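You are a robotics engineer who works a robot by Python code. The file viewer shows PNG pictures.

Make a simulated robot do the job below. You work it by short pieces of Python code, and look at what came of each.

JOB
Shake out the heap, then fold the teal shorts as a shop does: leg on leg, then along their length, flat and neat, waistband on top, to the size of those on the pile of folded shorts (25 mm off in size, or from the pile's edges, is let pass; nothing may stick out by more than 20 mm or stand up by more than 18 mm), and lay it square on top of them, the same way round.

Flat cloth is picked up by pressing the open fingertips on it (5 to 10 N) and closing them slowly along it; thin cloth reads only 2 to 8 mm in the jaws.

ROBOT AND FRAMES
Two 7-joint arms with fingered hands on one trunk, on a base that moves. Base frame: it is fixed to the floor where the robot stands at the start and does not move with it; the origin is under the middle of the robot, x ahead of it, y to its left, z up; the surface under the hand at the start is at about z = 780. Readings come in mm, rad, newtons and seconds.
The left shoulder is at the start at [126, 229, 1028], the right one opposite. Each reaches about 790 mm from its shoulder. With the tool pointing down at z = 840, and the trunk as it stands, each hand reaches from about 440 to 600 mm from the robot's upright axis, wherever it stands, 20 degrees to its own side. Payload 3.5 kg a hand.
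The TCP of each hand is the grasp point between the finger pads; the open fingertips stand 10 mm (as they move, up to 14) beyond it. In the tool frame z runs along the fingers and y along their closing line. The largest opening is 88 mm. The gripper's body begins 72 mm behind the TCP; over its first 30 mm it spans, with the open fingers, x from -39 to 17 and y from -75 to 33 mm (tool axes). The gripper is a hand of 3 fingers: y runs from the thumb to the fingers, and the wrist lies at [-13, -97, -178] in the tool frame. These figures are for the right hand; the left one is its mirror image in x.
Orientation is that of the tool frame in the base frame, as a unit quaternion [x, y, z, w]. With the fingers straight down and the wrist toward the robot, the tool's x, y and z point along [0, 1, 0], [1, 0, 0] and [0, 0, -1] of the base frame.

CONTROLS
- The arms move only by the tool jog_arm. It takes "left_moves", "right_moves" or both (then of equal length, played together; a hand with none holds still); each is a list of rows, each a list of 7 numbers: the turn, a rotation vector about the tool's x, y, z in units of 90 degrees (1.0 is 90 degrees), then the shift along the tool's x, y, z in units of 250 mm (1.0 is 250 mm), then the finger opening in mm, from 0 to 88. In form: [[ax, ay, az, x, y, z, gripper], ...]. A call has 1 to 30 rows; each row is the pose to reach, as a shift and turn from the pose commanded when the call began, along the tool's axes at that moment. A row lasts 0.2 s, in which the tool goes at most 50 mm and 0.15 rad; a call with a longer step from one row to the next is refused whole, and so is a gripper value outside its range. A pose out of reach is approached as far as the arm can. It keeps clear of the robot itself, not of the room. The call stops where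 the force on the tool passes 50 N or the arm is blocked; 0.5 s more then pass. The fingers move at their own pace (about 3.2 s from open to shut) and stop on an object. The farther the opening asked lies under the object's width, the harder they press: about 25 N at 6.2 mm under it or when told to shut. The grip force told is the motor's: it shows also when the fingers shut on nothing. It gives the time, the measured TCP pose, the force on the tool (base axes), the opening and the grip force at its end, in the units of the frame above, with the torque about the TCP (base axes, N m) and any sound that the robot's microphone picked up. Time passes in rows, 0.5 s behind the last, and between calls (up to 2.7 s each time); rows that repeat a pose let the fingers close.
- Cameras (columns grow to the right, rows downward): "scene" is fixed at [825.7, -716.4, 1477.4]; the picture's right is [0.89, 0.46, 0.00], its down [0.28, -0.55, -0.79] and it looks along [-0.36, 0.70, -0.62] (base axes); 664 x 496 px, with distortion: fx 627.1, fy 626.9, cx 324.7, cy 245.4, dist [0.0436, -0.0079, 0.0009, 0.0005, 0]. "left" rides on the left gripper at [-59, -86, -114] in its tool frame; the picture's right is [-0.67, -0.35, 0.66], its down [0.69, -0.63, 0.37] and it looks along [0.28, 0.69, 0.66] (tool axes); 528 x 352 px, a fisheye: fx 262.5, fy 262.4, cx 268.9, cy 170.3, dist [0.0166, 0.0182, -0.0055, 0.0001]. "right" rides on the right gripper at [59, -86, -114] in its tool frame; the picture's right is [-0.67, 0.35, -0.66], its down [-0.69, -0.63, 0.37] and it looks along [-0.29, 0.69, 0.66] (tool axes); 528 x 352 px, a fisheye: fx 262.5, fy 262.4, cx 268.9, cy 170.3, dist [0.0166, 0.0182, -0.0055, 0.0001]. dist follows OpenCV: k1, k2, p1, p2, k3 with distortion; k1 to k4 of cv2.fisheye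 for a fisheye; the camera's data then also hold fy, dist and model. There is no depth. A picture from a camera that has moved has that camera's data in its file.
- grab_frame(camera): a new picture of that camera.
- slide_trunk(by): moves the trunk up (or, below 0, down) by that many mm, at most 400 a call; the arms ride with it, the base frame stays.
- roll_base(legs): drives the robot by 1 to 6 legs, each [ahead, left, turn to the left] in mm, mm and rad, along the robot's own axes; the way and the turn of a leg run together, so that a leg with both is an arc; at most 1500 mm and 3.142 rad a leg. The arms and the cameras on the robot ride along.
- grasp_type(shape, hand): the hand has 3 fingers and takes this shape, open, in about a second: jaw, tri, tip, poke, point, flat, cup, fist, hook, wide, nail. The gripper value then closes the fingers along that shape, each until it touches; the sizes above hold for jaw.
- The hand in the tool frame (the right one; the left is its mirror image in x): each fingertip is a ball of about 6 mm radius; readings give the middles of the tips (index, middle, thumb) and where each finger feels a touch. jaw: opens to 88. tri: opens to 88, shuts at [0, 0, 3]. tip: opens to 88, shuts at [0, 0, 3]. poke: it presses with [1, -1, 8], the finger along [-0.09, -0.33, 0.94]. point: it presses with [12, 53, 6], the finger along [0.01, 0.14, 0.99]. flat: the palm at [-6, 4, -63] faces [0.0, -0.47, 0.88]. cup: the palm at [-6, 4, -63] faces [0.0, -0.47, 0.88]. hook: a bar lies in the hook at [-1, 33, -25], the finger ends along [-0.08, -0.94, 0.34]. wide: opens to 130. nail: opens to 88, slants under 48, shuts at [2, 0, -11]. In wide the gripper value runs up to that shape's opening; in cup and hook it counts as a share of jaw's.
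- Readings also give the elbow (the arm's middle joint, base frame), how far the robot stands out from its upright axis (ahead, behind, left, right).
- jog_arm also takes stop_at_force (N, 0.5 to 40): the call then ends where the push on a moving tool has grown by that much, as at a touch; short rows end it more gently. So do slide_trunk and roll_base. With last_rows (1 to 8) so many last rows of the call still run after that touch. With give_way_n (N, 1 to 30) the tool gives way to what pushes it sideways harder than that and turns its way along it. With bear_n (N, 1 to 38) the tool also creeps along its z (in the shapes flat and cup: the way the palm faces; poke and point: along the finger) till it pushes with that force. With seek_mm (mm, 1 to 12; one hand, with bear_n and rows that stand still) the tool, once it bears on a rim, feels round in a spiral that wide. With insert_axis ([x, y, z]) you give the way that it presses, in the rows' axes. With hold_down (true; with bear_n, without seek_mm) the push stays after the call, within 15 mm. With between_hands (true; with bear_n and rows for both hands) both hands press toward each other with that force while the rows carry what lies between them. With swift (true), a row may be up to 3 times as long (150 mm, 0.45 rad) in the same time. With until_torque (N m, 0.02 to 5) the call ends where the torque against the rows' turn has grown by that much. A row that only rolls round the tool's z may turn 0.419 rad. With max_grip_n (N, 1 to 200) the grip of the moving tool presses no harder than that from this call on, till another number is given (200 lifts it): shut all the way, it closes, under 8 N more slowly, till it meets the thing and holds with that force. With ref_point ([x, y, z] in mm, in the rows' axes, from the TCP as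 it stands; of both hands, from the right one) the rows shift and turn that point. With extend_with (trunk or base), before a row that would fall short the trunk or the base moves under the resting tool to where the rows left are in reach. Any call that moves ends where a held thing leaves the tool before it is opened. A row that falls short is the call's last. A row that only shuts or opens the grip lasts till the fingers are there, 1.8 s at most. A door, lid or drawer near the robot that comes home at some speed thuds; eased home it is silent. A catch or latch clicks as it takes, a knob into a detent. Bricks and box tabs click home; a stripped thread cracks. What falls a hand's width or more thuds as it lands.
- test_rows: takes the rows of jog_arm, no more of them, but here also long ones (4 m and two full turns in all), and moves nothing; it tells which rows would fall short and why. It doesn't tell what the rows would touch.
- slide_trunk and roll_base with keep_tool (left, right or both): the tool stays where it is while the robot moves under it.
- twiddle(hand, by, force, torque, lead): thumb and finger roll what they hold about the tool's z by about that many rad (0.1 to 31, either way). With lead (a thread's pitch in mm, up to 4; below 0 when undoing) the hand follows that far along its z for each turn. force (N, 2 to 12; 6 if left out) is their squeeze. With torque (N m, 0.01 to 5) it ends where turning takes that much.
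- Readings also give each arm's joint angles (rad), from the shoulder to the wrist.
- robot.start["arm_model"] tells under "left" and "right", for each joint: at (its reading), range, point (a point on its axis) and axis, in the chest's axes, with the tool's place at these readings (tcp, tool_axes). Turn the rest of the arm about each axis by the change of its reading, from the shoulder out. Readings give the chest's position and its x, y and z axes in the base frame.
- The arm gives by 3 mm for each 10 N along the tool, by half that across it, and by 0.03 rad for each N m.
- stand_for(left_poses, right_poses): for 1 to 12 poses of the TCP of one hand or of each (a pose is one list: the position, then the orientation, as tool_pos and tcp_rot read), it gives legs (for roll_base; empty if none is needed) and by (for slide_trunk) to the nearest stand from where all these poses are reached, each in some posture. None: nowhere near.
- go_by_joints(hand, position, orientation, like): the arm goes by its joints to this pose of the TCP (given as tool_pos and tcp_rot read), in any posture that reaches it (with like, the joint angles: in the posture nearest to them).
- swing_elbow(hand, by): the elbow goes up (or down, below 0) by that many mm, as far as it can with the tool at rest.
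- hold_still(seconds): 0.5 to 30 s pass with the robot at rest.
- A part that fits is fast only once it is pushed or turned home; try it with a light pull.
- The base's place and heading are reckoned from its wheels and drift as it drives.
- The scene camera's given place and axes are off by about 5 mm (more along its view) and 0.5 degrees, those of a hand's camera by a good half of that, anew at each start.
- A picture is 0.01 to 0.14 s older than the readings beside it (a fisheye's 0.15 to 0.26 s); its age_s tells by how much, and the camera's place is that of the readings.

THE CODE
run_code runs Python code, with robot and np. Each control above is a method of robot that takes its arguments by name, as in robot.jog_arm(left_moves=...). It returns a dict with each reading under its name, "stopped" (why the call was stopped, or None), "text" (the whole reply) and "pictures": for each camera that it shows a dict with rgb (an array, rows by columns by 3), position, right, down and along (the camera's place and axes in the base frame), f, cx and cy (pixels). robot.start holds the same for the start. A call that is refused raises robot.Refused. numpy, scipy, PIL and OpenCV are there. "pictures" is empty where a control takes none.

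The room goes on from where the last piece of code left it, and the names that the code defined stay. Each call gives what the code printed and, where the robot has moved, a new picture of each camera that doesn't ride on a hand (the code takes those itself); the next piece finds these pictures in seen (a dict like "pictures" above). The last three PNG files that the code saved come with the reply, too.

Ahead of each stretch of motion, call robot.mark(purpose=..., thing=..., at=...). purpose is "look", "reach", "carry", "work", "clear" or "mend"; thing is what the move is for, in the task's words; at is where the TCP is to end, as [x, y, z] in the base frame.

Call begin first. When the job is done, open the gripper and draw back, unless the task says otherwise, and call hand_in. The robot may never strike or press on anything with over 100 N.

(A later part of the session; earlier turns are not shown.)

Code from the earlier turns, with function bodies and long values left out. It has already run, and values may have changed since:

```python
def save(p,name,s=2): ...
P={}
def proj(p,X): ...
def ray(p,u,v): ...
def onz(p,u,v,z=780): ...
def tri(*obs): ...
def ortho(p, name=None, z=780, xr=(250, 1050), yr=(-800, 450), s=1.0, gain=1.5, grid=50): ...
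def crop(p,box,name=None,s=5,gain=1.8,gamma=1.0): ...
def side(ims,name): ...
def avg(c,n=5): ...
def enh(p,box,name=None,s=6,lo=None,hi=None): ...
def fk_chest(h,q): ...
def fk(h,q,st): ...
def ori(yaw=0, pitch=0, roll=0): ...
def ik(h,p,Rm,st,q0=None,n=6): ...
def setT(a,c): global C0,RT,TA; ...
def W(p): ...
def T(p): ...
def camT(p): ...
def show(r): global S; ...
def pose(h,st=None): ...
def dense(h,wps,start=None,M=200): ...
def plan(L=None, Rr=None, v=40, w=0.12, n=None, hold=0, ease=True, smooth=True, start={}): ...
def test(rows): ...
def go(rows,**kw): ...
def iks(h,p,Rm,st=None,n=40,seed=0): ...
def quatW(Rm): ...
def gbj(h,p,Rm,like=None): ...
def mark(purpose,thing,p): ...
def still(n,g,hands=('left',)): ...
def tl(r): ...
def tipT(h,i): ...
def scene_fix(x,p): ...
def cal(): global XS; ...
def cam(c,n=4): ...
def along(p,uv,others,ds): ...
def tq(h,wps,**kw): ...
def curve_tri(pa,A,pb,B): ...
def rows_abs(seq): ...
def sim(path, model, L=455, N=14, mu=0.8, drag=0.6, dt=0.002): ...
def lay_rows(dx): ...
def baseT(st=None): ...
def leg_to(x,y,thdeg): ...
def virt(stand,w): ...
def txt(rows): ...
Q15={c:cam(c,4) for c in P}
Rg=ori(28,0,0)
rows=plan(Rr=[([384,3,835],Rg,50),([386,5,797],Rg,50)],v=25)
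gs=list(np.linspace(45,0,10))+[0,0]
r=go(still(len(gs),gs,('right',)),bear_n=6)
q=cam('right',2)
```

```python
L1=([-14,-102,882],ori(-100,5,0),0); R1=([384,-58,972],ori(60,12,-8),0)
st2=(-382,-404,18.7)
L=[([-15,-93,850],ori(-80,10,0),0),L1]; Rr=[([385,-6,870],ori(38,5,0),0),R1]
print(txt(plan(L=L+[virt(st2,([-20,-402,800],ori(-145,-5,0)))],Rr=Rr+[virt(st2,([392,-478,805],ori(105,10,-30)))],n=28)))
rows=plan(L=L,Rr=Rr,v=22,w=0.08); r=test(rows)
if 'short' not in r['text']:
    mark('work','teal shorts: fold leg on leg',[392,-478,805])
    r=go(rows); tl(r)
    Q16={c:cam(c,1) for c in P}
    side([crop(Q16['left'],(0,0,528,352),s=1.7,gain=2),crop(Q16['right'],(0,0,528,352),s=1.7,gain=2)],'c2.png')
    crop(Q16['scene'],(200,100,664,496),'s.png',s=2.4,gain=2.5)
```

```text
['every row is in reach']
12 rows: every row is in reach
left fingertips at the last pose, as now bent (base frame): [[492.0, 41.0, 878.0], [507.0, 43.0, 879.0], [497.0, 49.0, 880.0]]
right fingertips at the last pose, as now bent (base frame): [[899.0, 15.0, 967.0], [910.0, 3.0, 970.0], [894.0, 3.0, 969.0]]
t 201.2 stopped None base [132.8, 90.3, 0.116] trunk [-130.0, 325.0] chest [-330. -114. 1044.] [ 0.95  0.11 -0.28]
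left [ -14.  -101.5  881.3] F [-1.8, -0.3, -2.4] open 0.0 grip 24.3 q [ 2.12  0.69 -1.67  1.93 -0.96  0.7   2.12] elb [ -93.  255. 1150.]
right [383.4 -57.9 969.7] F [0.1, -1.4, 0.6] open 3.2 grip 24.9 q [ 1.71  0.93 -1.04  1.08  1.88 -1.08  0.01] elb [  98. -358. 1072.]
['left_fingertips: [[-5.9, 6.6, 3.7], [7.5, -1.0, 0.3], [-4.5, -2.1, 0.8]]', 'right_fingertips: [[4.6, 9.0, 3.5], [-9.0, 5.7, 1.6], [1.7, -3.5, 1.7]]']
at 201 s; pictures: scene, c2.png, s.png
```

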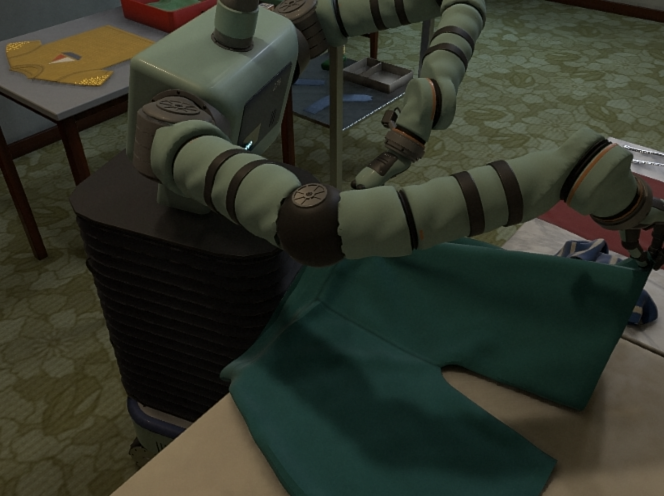

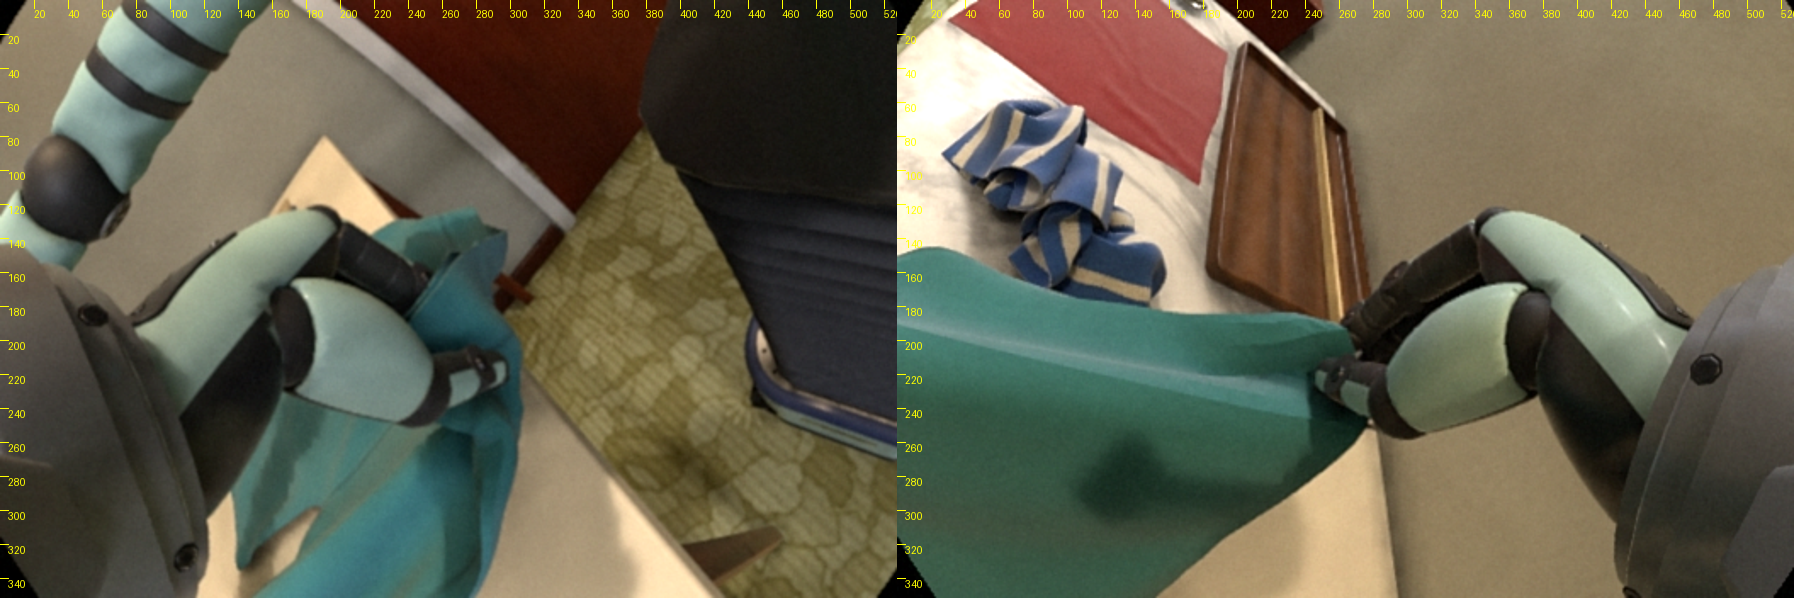

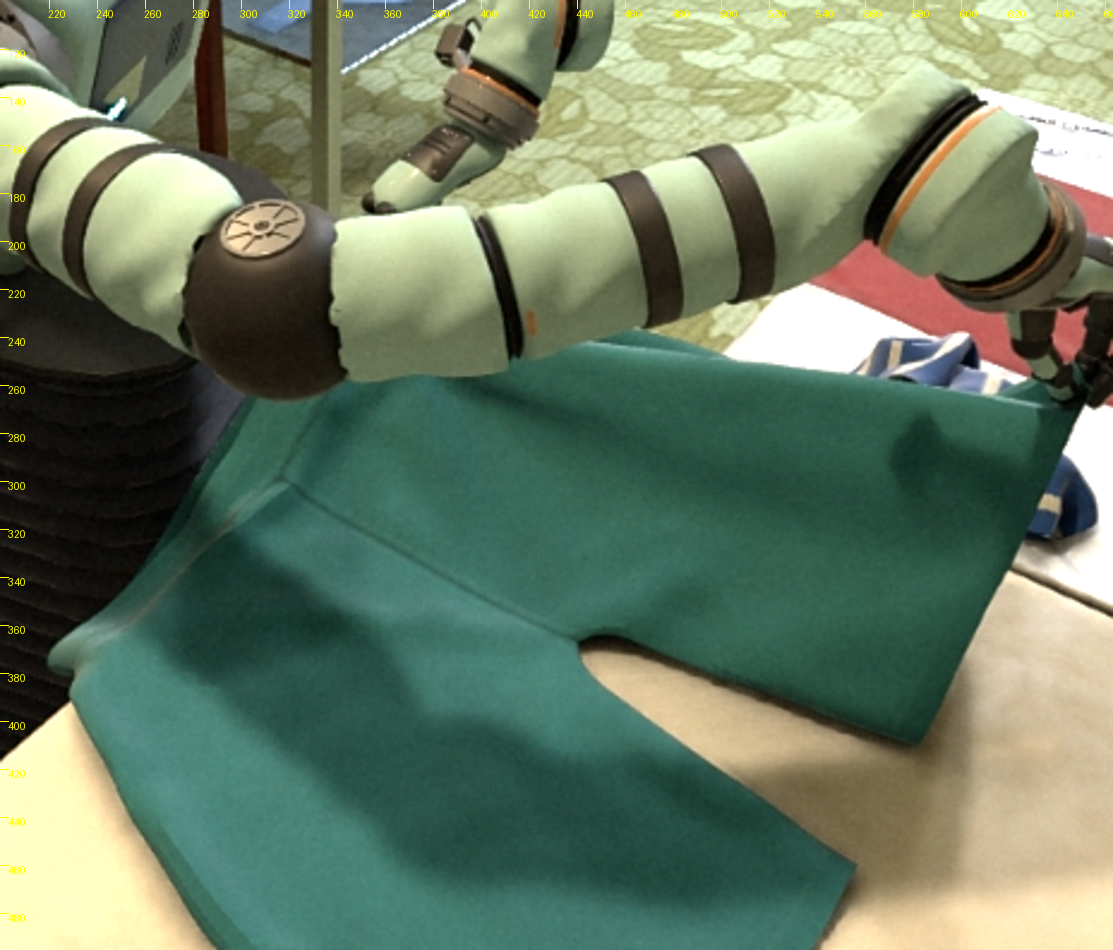

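```python
L1=([-14,-120,903],ori(-115,0,0),0); R1=([383,-103,1014],ori(75,12,-15),0)
st2=(-382,-366,18.7)
print(txt(plan(L=[L1,virt(st2,([-20,-402,800],ori(-145,-5,0)))],Rr=[R1,virt(st2,([392,-478,805],ori(105,10,-30)))],n=28)))
rows=plan(L=[L1],Rr=[R1],v=22,w=0.08); r=test(rows)
if 'short' not in r['text']:
    r=go(rows)
    p,th=baseT()
    r=robot.roll_base(legs=[leg_to(p[0],p[1]-226,np.degrees(th))],stop_at_force=15); show(r); tl(r); print(baseT())
    Q16={c:cam(c,1) for c in P}
    side([crop(Q16['left'],(0,0,528,352),s=1.7,gain=2),crop(Q16['right'],(0,0,528,352),s=1.7,gain=2)],'c2.png')
    crop(Q16['scene'],(100,100,664,496),'s.png',s=2.2,gain=2.5)
```

```text
['every row is in reach']
6 rows: every row is in reach
left fingertips at the last pose, as now bent (base frame): [[487.0, 25.0, 899.0], [502.0, 24.0, 902.0], [494.0, 31.0, 902.0]]
right fingertips at the last pose, as now bent (base frame): [[889.0, -29.0, 1011.0], [898.0, -39.0, 1016.0], [885.0, -41.0, 1012.0]]
t 202.9 stopped None base [132.8, 90.3, 0.116] trunk [-130.0, 325.0] chest [-330. -114. 1044.] [ 0.95  0.11 -0.28]
left [ -14.6 -119.6  903. ] F [-1.2, -0.1, -1.9] open 0.0 grip 25.0 q [ 2.16  0.57 -1.6   1.77 -0.95  1.01  1.83] elb [ -79.  216. 1157.]
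right [ 383.4 -102.9 1014.4] F [0.8, -0.7, 0.9] open 3.2 grip 25.0 q [ 1.7   1.   -0.88  1.03  2.12 -1.28 -0.39] elb [  93. -379. 1079.]
t 208.2 stopped None base [78.3, -132.5, 0.114] trunk [-130.0, 325.0] chest [-331. -346. 1044.] [ 0.95  0.11 -0.28]
left [ -15.2 -351.6  902.8] F [0.9, -0.5, -0.8] open 0.0 grip 25.0 q [ 2.16  0.57 -1.6   1.77 -0.95  1.01  1.83] elb [ -80.  -16. 1157.]
right [ 382.1 -333.9 1014.1] F [-0.2, 0.5, -0.5] open 3.2 grip 24.8 q [ 1.7   1.   -0.89  1.03  2.12 -1.28 -0.39] elb [  93. -611. 1079.]
['left_fingertips: [[-5.9, 6.6, 3.7], [7.5, -1.0, 0.3], [-4.8, -1.8, 0.9]]', 'right_fingertips: [[4.6, 9.0, 3.5], [-9.0, 5.7, 1.6], [2.8, -3.3, 1.0]]']
(array([-389.22292727, -363.15651293]), np.float64(0.3251848394913139))
at 209 s; pictures: scene, c2.png, s.png
```

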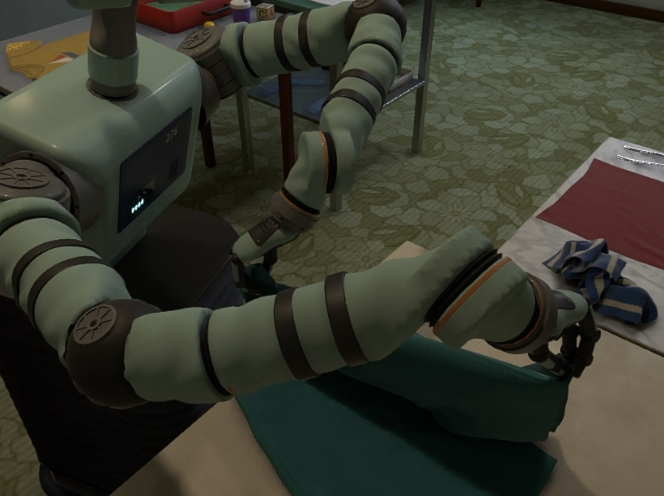

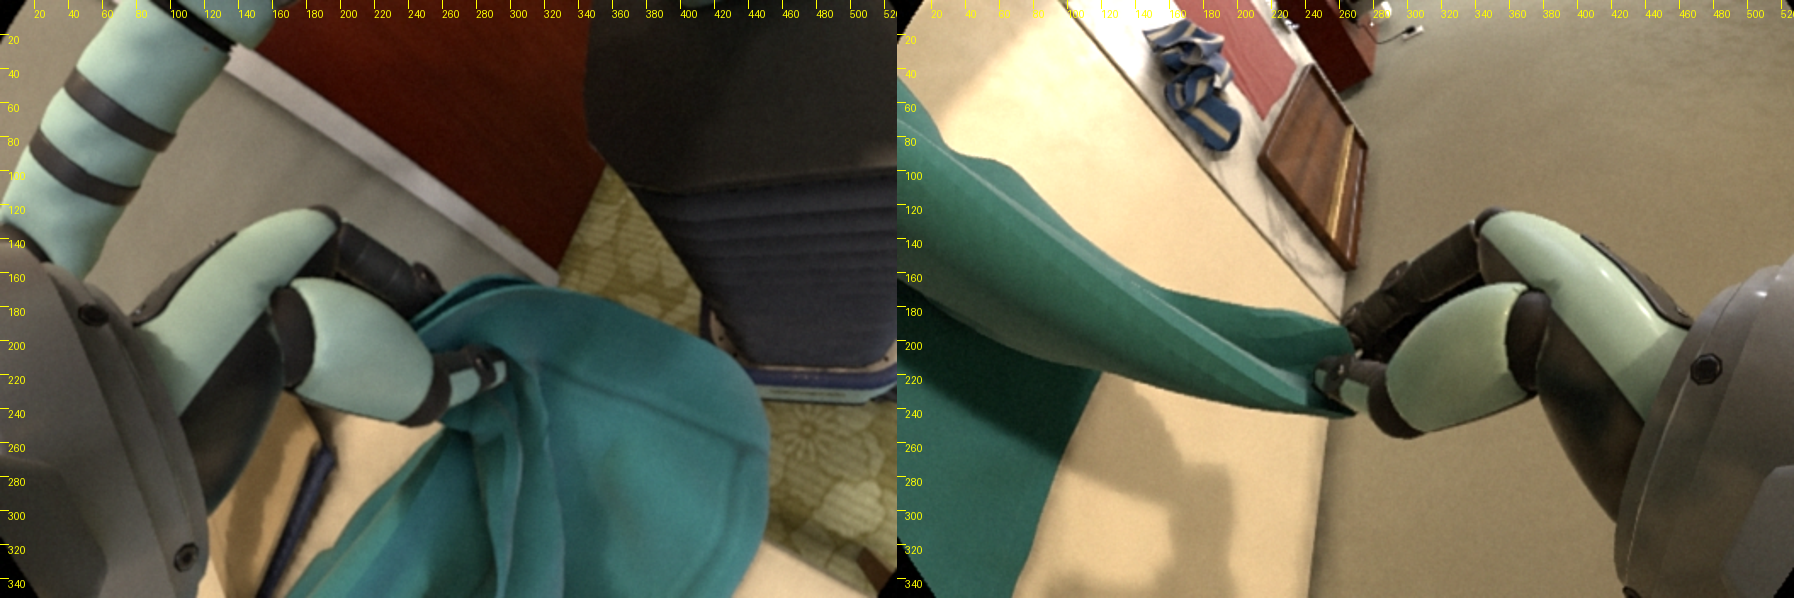

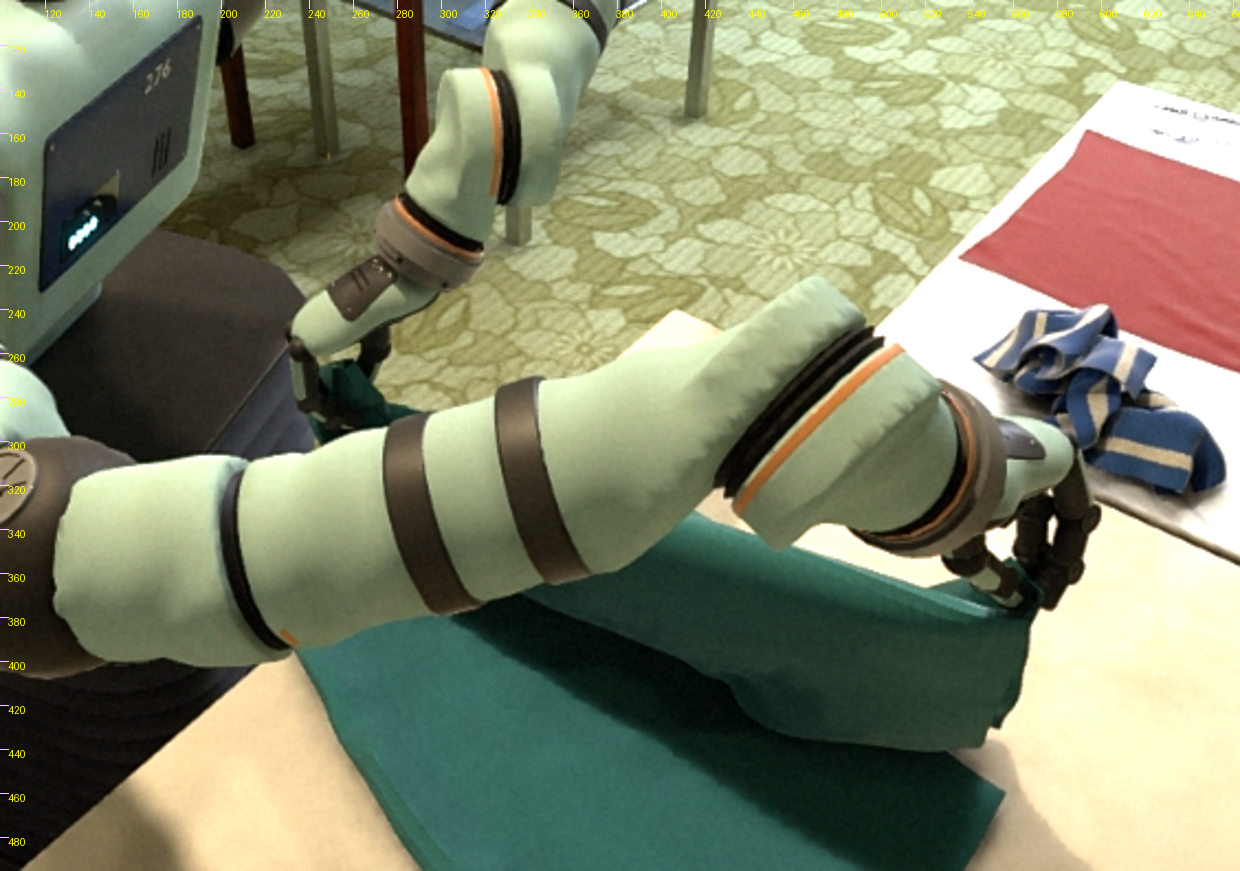

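```python
Q16={c:cam(c,4) for c in P}
a=ortho(Q16['right'],z=780,xr=(-50,750),yr=(-600,200),s=1.1,gain=1.6)
b=ortho(Q16['left'],z=780,xr=(-150,650),yr=(-1050,-150),s=1.1,gain=1.8)
side([a,b],'o1.png')
```

```text
at 209 s; pictures: o1.png
```

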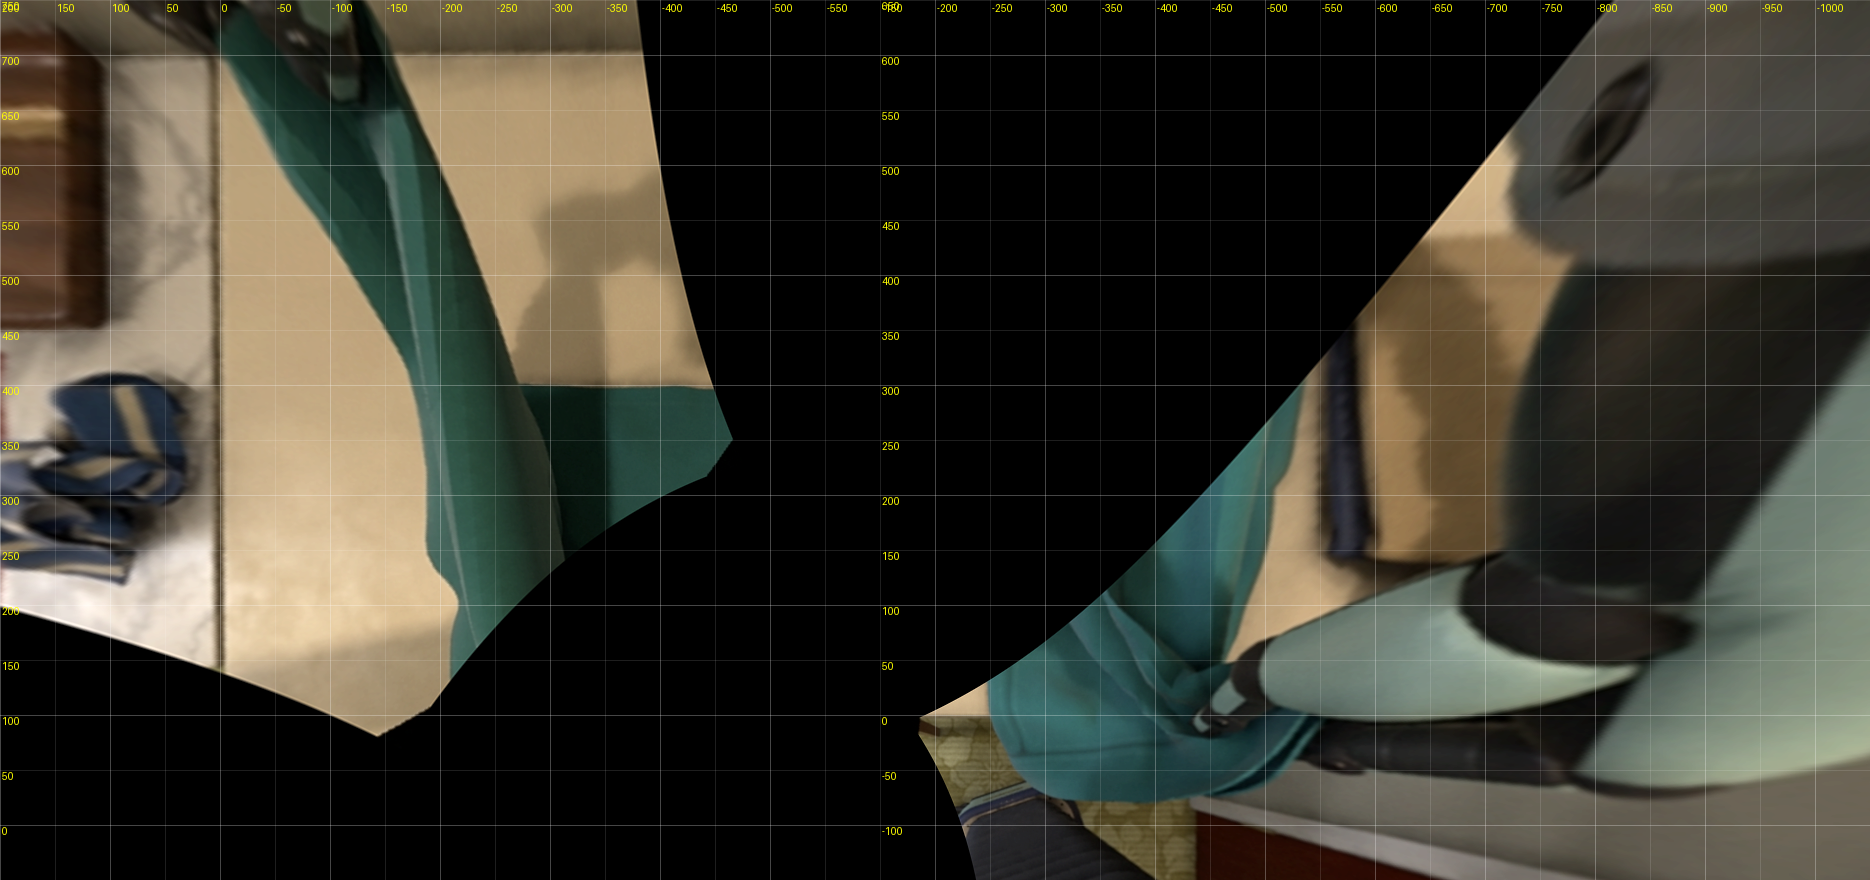

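```python
for yl,yr,ro in [(-155,120,-25),(-150,110,-30),(-145,105,-30)]:
    L=[([-16,-382,868],ori(-130,-2,0),0),([-18,-398,835],ori(yl+8,-4,0),0),([-20,-405,806],ori(yl,-5,0),0)]
    Rr=[([382,-402,962],ori(90,10,-22),0),([382,-452,888],ori(yr-8,5,ro),0),([381,-480,812],ori(yr,0,ro),0)]
    rows=plan(L=L,Rr=Rr,v=22,w=0.08); r=test(rows)
    if 'short' not in r['text']: break
if 'short' not in r['text']:
    r=go(rows); tl(r)
    Q17={c:cam(c,3) for c in P}
    side([crop(Q17['left'],(0,0,528,352),s=1.7,gain=2),crop(Q17['right'],(0,0,528,352),s=1.7,gain=2)],'c2.png')
    crop(Q17['scene'],(100,100,664,496),'s.png',s=2.2,gain=2.5)
```

```text
15 rows: every row is in reach
left fingertips at the last pose, as now bent (base frame): [[423.0, -247.0, 801.0], [433.0, -258.0, 805.0], [431.0, -246.0, 805.0]]
right fingertips at the last pose, as now bent (base frame): [[802.0, -401.0, 807.0], [813.0, -401.0, 815.0], [805.0, -412.0, 810.0]]
t 212.9 stopped None base [78.4, -132.3, 0.114] trunk [-130.0, 325.0] chest [-331. -347. 1044.] [ 0.95  0.11 -0.28]
left [ -20.  -405.6  805.8] F [1.0, -0.1, 0.3] open 0.0 grip 25.1 q [ 2.09  0.12 -1.67  1.36 -1.1   1.39  1.08] elb [ -52. -134. 1093.]
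right [ 381.4 -480.   812.5] F [0.4, 0.2, 2.3] open 1.4 grip 25.1 q [ 1.34  0.92 -0.62  0.61  2.41 -1.76 -1.52] elb [  85. -628.  987.]
['left_fingertips: [[-5.9, 6.6, 3.7], [7.1, -2.3, 1.1], [-4.8, -1.8, 0.9]]', 'right_fingertips: [[6.4, 9.0, 4.3], [-9.0, 2.9, 1.2], [4.3, -1.6, 0.8]]']
at 213 s; pictures: scene, c2.png, s.png
```

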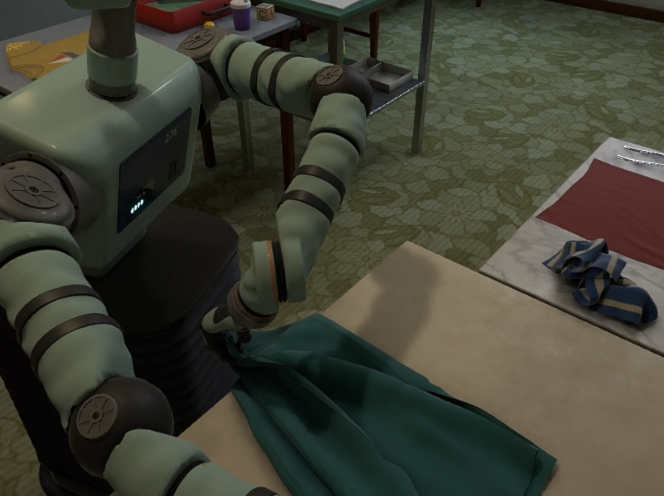

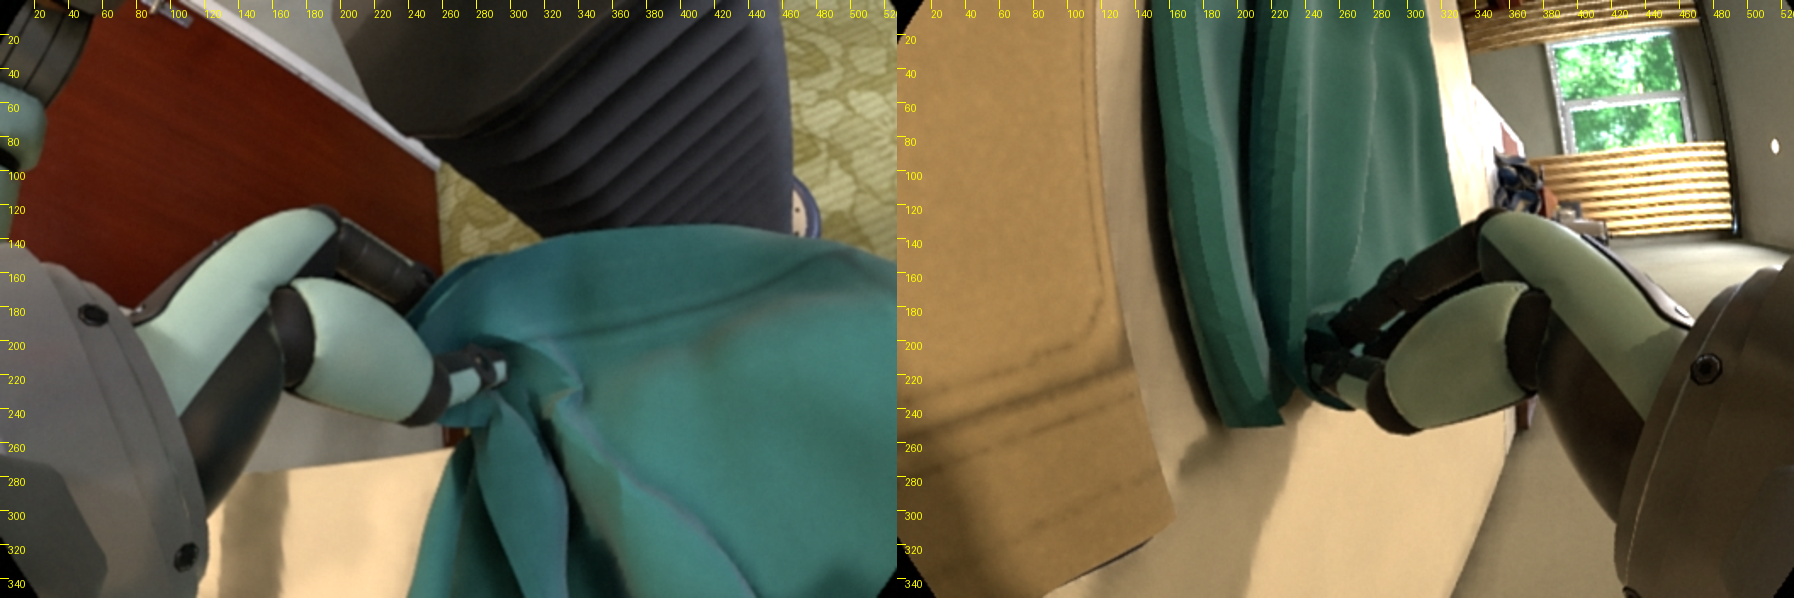

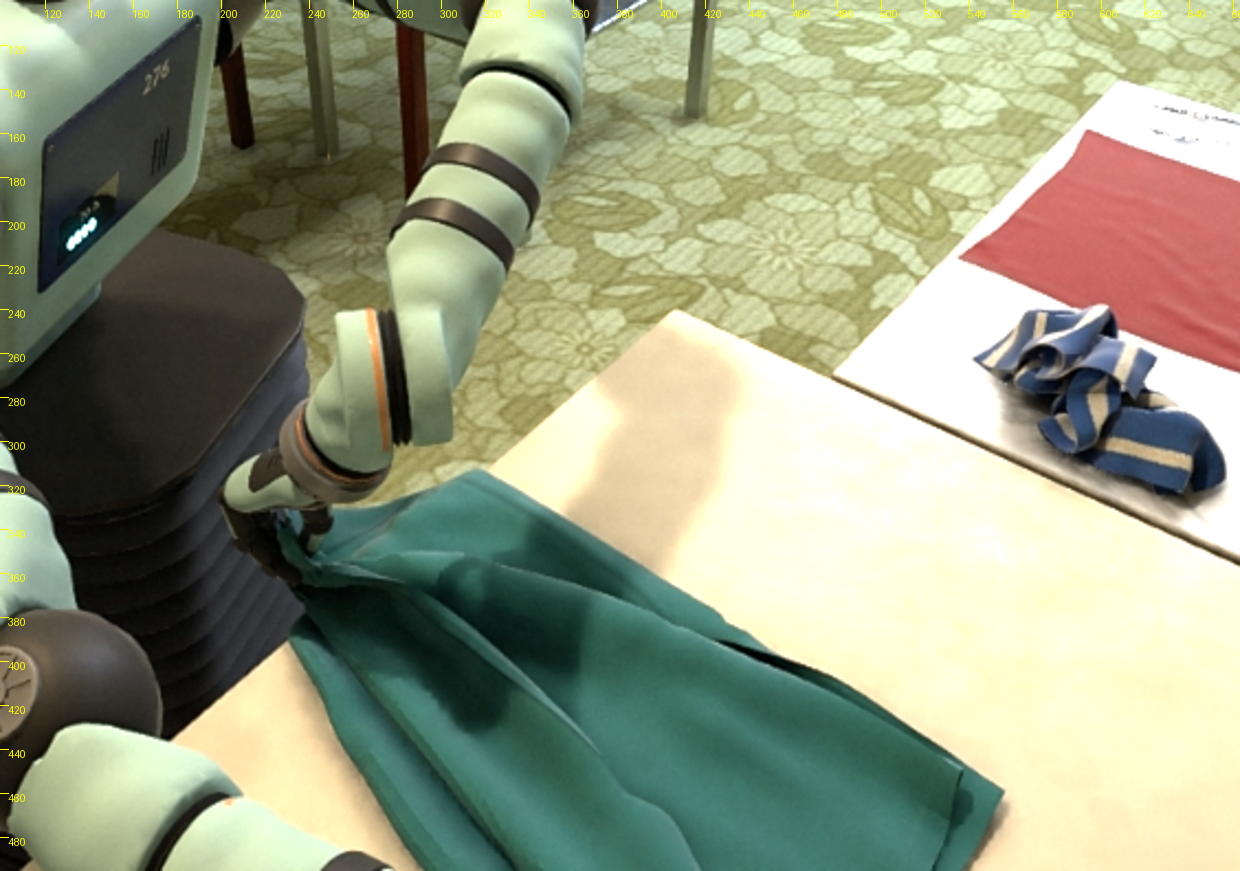

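```python
a=ortho(Q17['scene'],z=788,xr=(-100,450),yr=(-600,-150),s=2,gain=2.8)
b=ortho(Q17['right'],z=788,xr=(-100,450),yr=(-600,-150),s=2,gain=2.2)
side([a,b],'o1.png')
crop(Q17['right'],(120,0,360,300),'r.png',s=3.5,gain=2.5)
```

```text
at 213 s; pictures: o1.png, r.png
```

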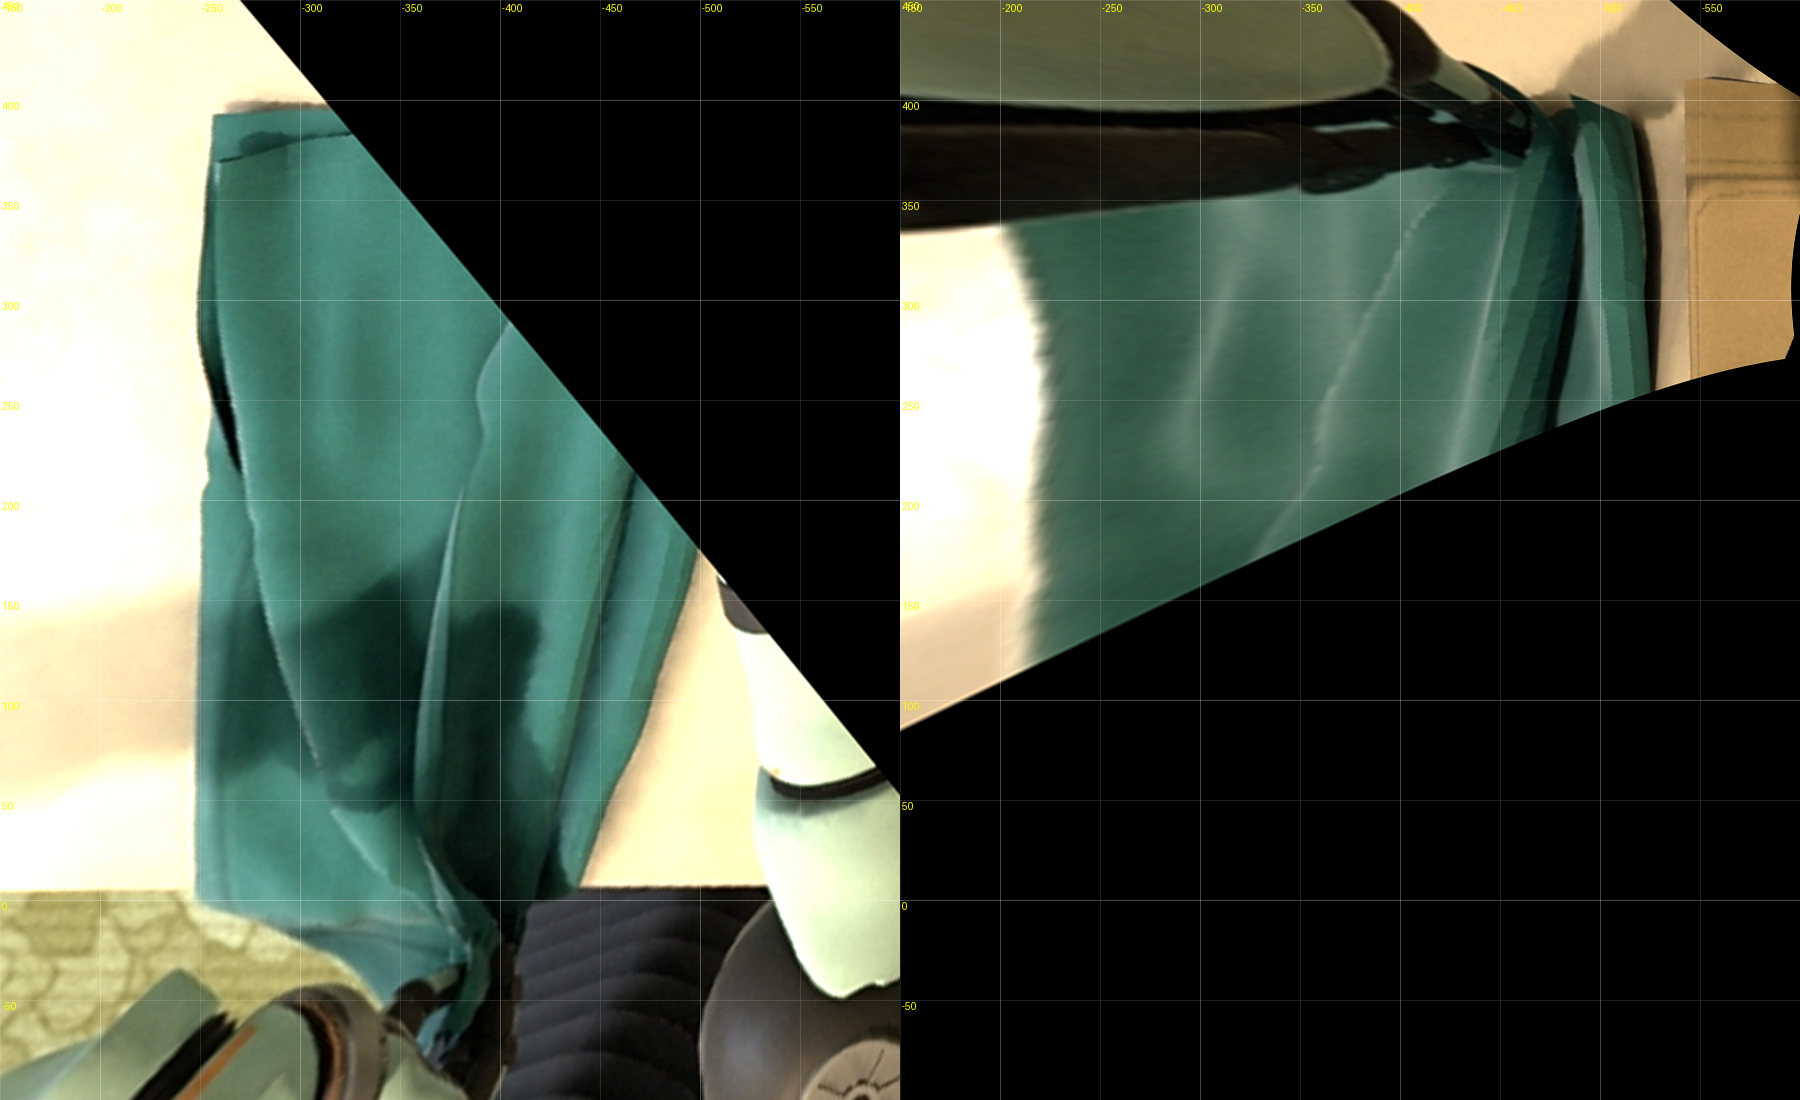

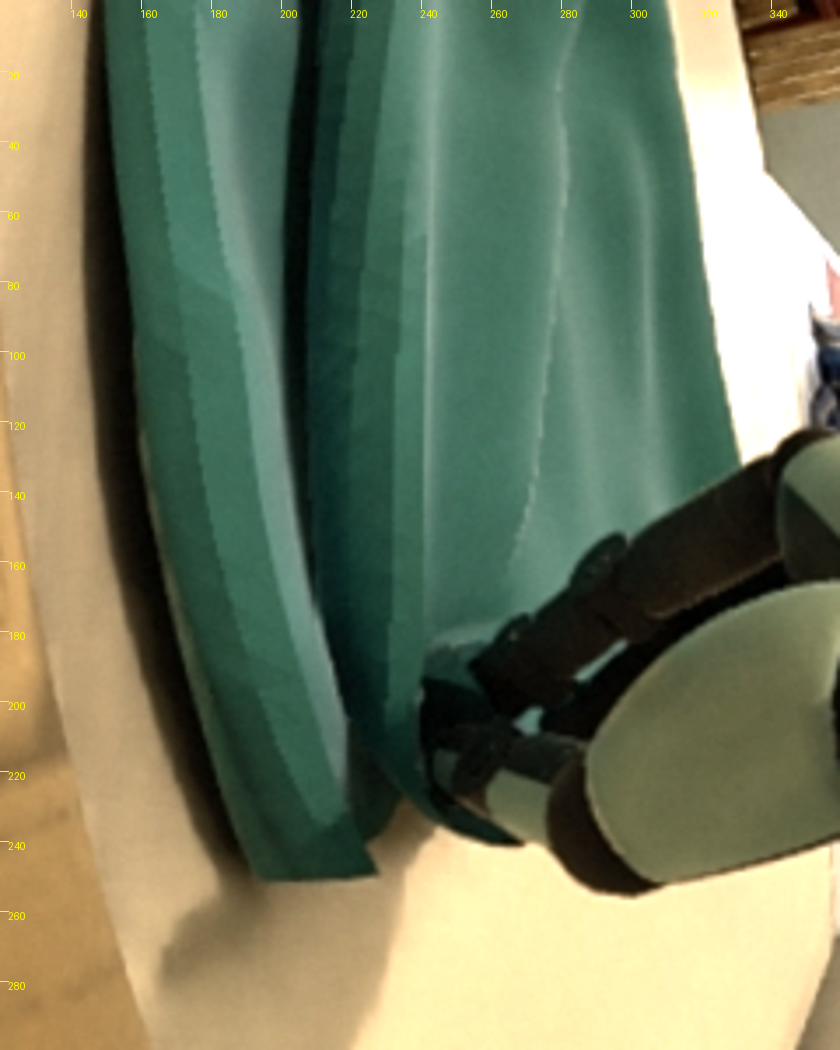

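```python
pl,Rl=pose('left'); pr,Rr_=pose('right')
rows=plan(L=[(pl+[16,3,6],Rl,0)],Rr=[(pr+[10,-3,-2],Rr_,0)],n=4,ease=False)
r=go(rows)
pr,Rr_=pose('right')
rows=plan(Rr=[(pr+[4,0,12],Rr_,26),(pr+[8,-5,55],ori(108,0,-25),34),([300,-470,930],ori(85,0,-10),50)],v=16,w=0.08)
rows['right_moves']=[[0,0,0,0,0,0,14],[0,0,0,0,0,0,22]]+[m[:6]+[max(m[6],24)] for m in rows['right_moves']]
r=test(rows)
mark('clear','hem corner of the teal shorts',[300,-470,930])
r=go(rows); tl(r)
Q18={c:cam(c,3) for c in P}
a=ortho(Q18['scene'],z=788,xr=(-100,450),yr=(-600,-150),s=2,gain=2.8)
b=ortho(Q18['right'],z=788,xr=(-100,450),yr=(-600,-150),s=2,gain=2.2)
side([a,b],'o1.png')
crop(Q18['right'],(0,0,528,352),'r.png',s=2.5,gain=2.2)
```

```text
t 214.4 stopped None base [78.4, -132.3, 0.114] trunk [-130.0, 325.0] chest [-331. -347. 1044.] [ 0.95  0.11 -0.28]
left [  -4.2 -402.7  812.2] F [-0.9, 0.1, -0.4] open 0.0 grip 25.4 q [ 2.09  0.11 -1.67  1.29 -1.1   1.45  1.02] elb [ -53. -136. 1094.]
right [ 392.5 -483.4  810.5] F [-0.6, 0.9, 1.6] open 1.4 grip 24.6 q [ 1.45  0.84 -0.63  0.35  2.4  -1.83 -1.63] elb [  94. -593. 1002.]
16 rows: every row is in reach
right fingertips at the last pose, as now bent (base frame): [[725.0, -371.0, 924.0], [737.0, -381.0, 930.0], [723.0, -382.0, 927.0]]
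t 219.5 stopped None base [78.4, -132.3, 0.114] trunk [-130.0, 325.0] chest [-331. -348. 1043.] [ 0.95  0.11 -0.28]
left [  -4.1 -402.7  812.1] F [0.1, 0.0, -0.6] open 0.0 grip 25.5 q [ 2.09  0.11 -1.67  1.29 -1.1   1.45  1.02] elb [ -52. -136. 1094.]
right [ 297.8 -470.8  929.8] F [-0.6, 0.4, 0.3] open 48.2 grip 0.1 q [ 1.33  1.38 -0.78  1.47  2.31 -1.41 -0.44] elb [  39. -732. 1054.]
['left_fingertips: [[-5.9, 6.6, 3.7], [7.1, -2.3, 1.1], [-4.8, -1.8, 0.9]]', 'right_fingertips: [[6.2, 29.7, 4.7], [-9.3, 31.1, 3.1], [-1.9, -30.6, 1.3]]']
at 220 s; pictures: scene, o1.png, r.png
```

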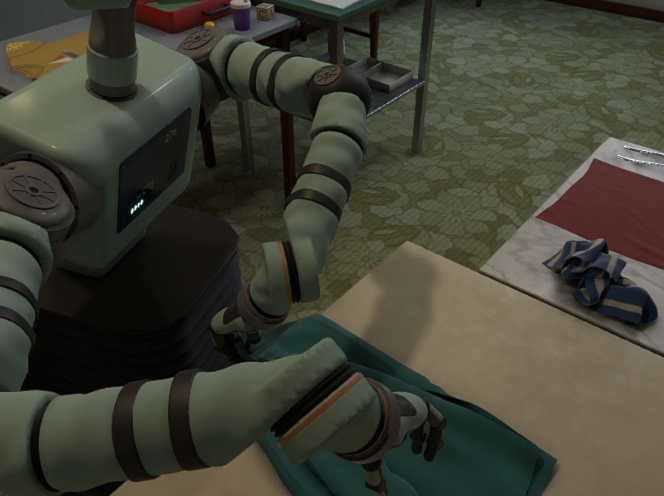

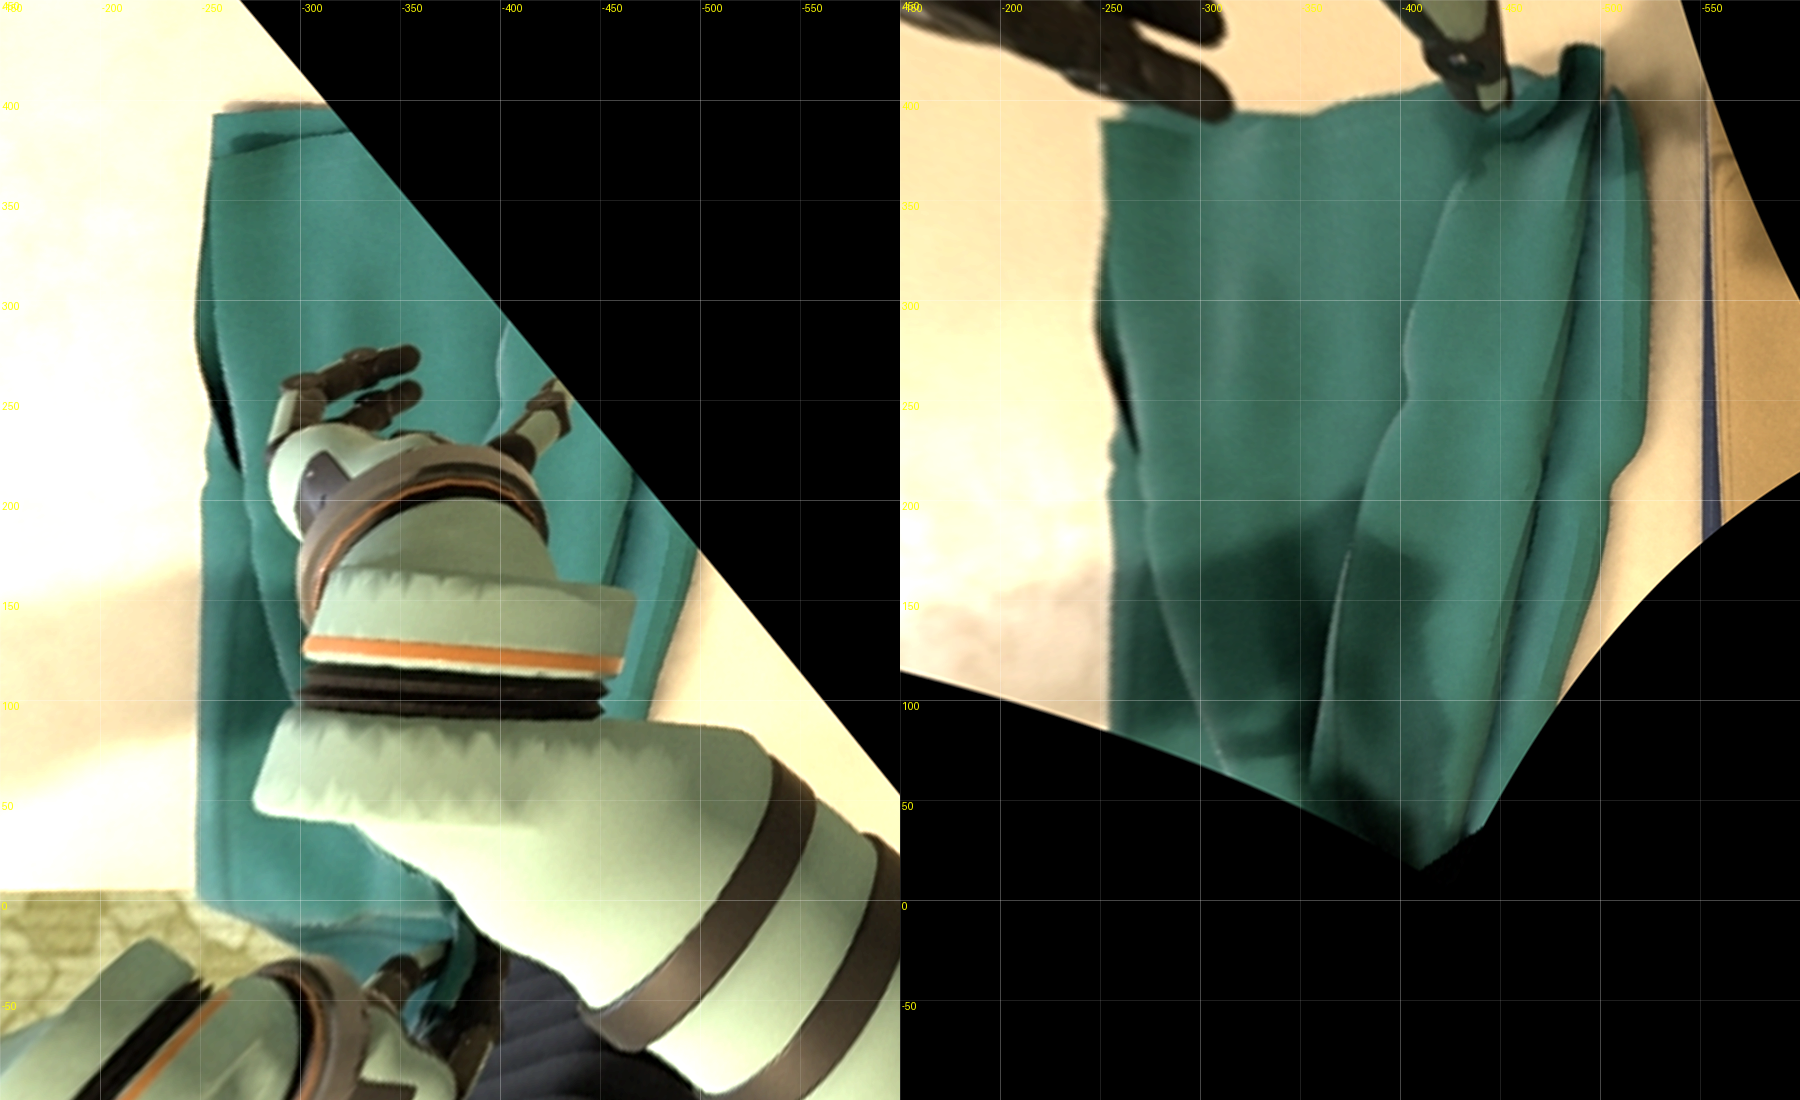

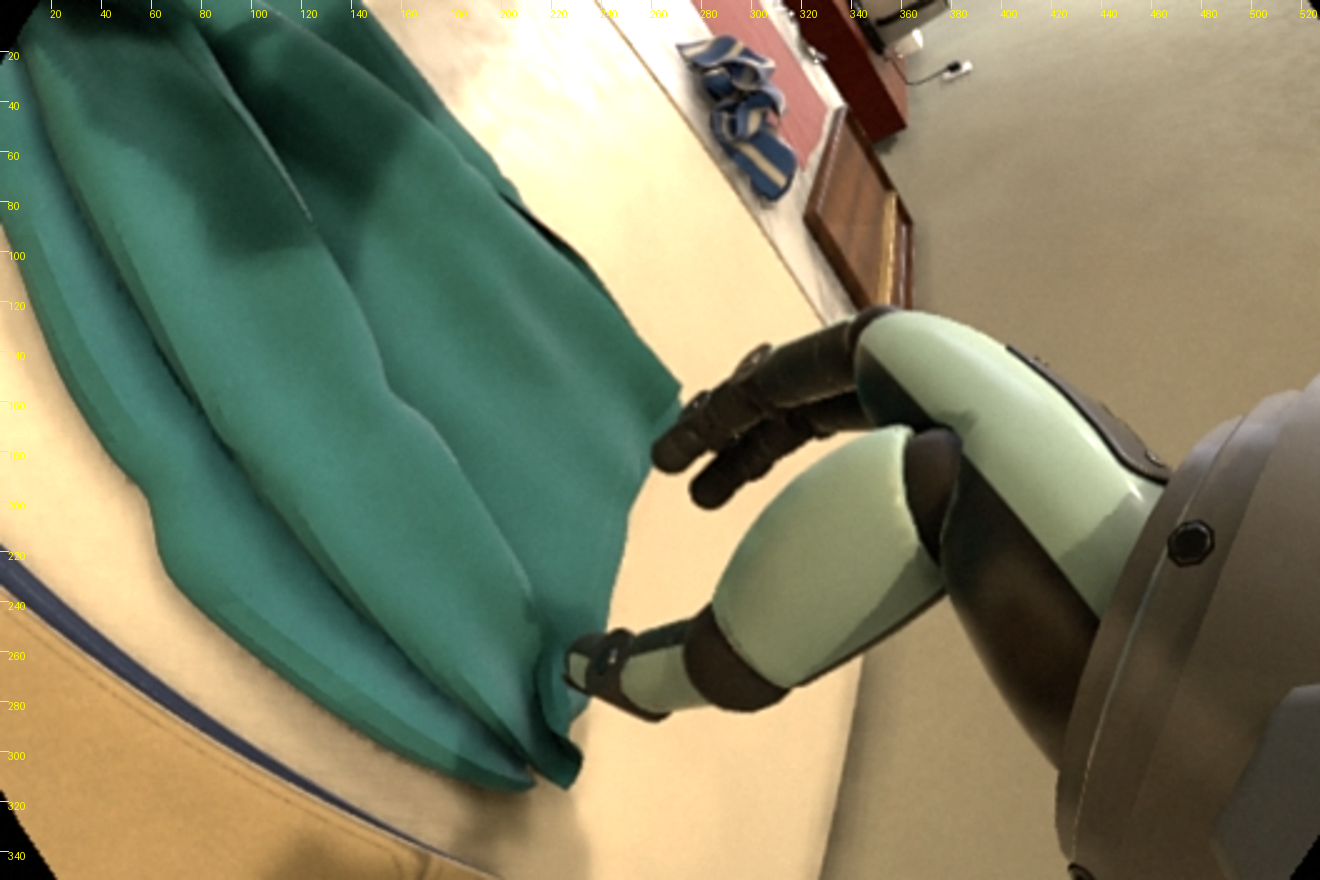

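```python
Rg=ori(80,0,0)
rows=plan(Rr=[([264,-424,850],Rg,46),([262,-418,801],Rg,46)],v=22)
r=test(rows)
mark('mend','turned-back outer edge of the top leg',[262,-418,801])
r=go(rows); tl(r)
q=cam('right',3); crop(q,(100,80,400,330),'r.png',s=3.5,gain=2.5)
```

```text
9 rows: every row is in reach
right fingertips at the last pose, as now bent (base frame): [[710.0, -293.0, 796.0], [725.0, -298.0, 797.0], [694.0, -352.0, 798.0]]
t 221.7 stopped None base [78.4, -132.3, 0.114] trunk [-130.0, 325.0] chest [-332. -348. 1045.] [ 0.95  0.11 -0.28]
left [  -4.1 -402.6  812.2] F [-0.4, 0.1, 0.1] open 0.0 grip 25.0 q [ 2.09  0.11 -1.68  1.29 -1.1   1.45  1.01] elb [ -53. -136. 1095.]
right [ 262.7 -418.   800.2] F [-0.8, 0.0, -0.6] open 46.4 grip 0.1 q [ 1.17  1.23 -0.89  1.54  2.11 -1.14 -0.34] elb [  47. -715.  999.]
['left_fingertips: [[-5.9, 6.6, 3.7], [7.1, -2.3, 1.1], [-4.8, -1.8, 0.9]]', 'right_fingertips: [[5.6, 28.9, 4.0], [-9.0, 28.7, 2.8], [-0.5, -29.9, 2.9]]']
at 222 s; pictures: scene, r.png
```

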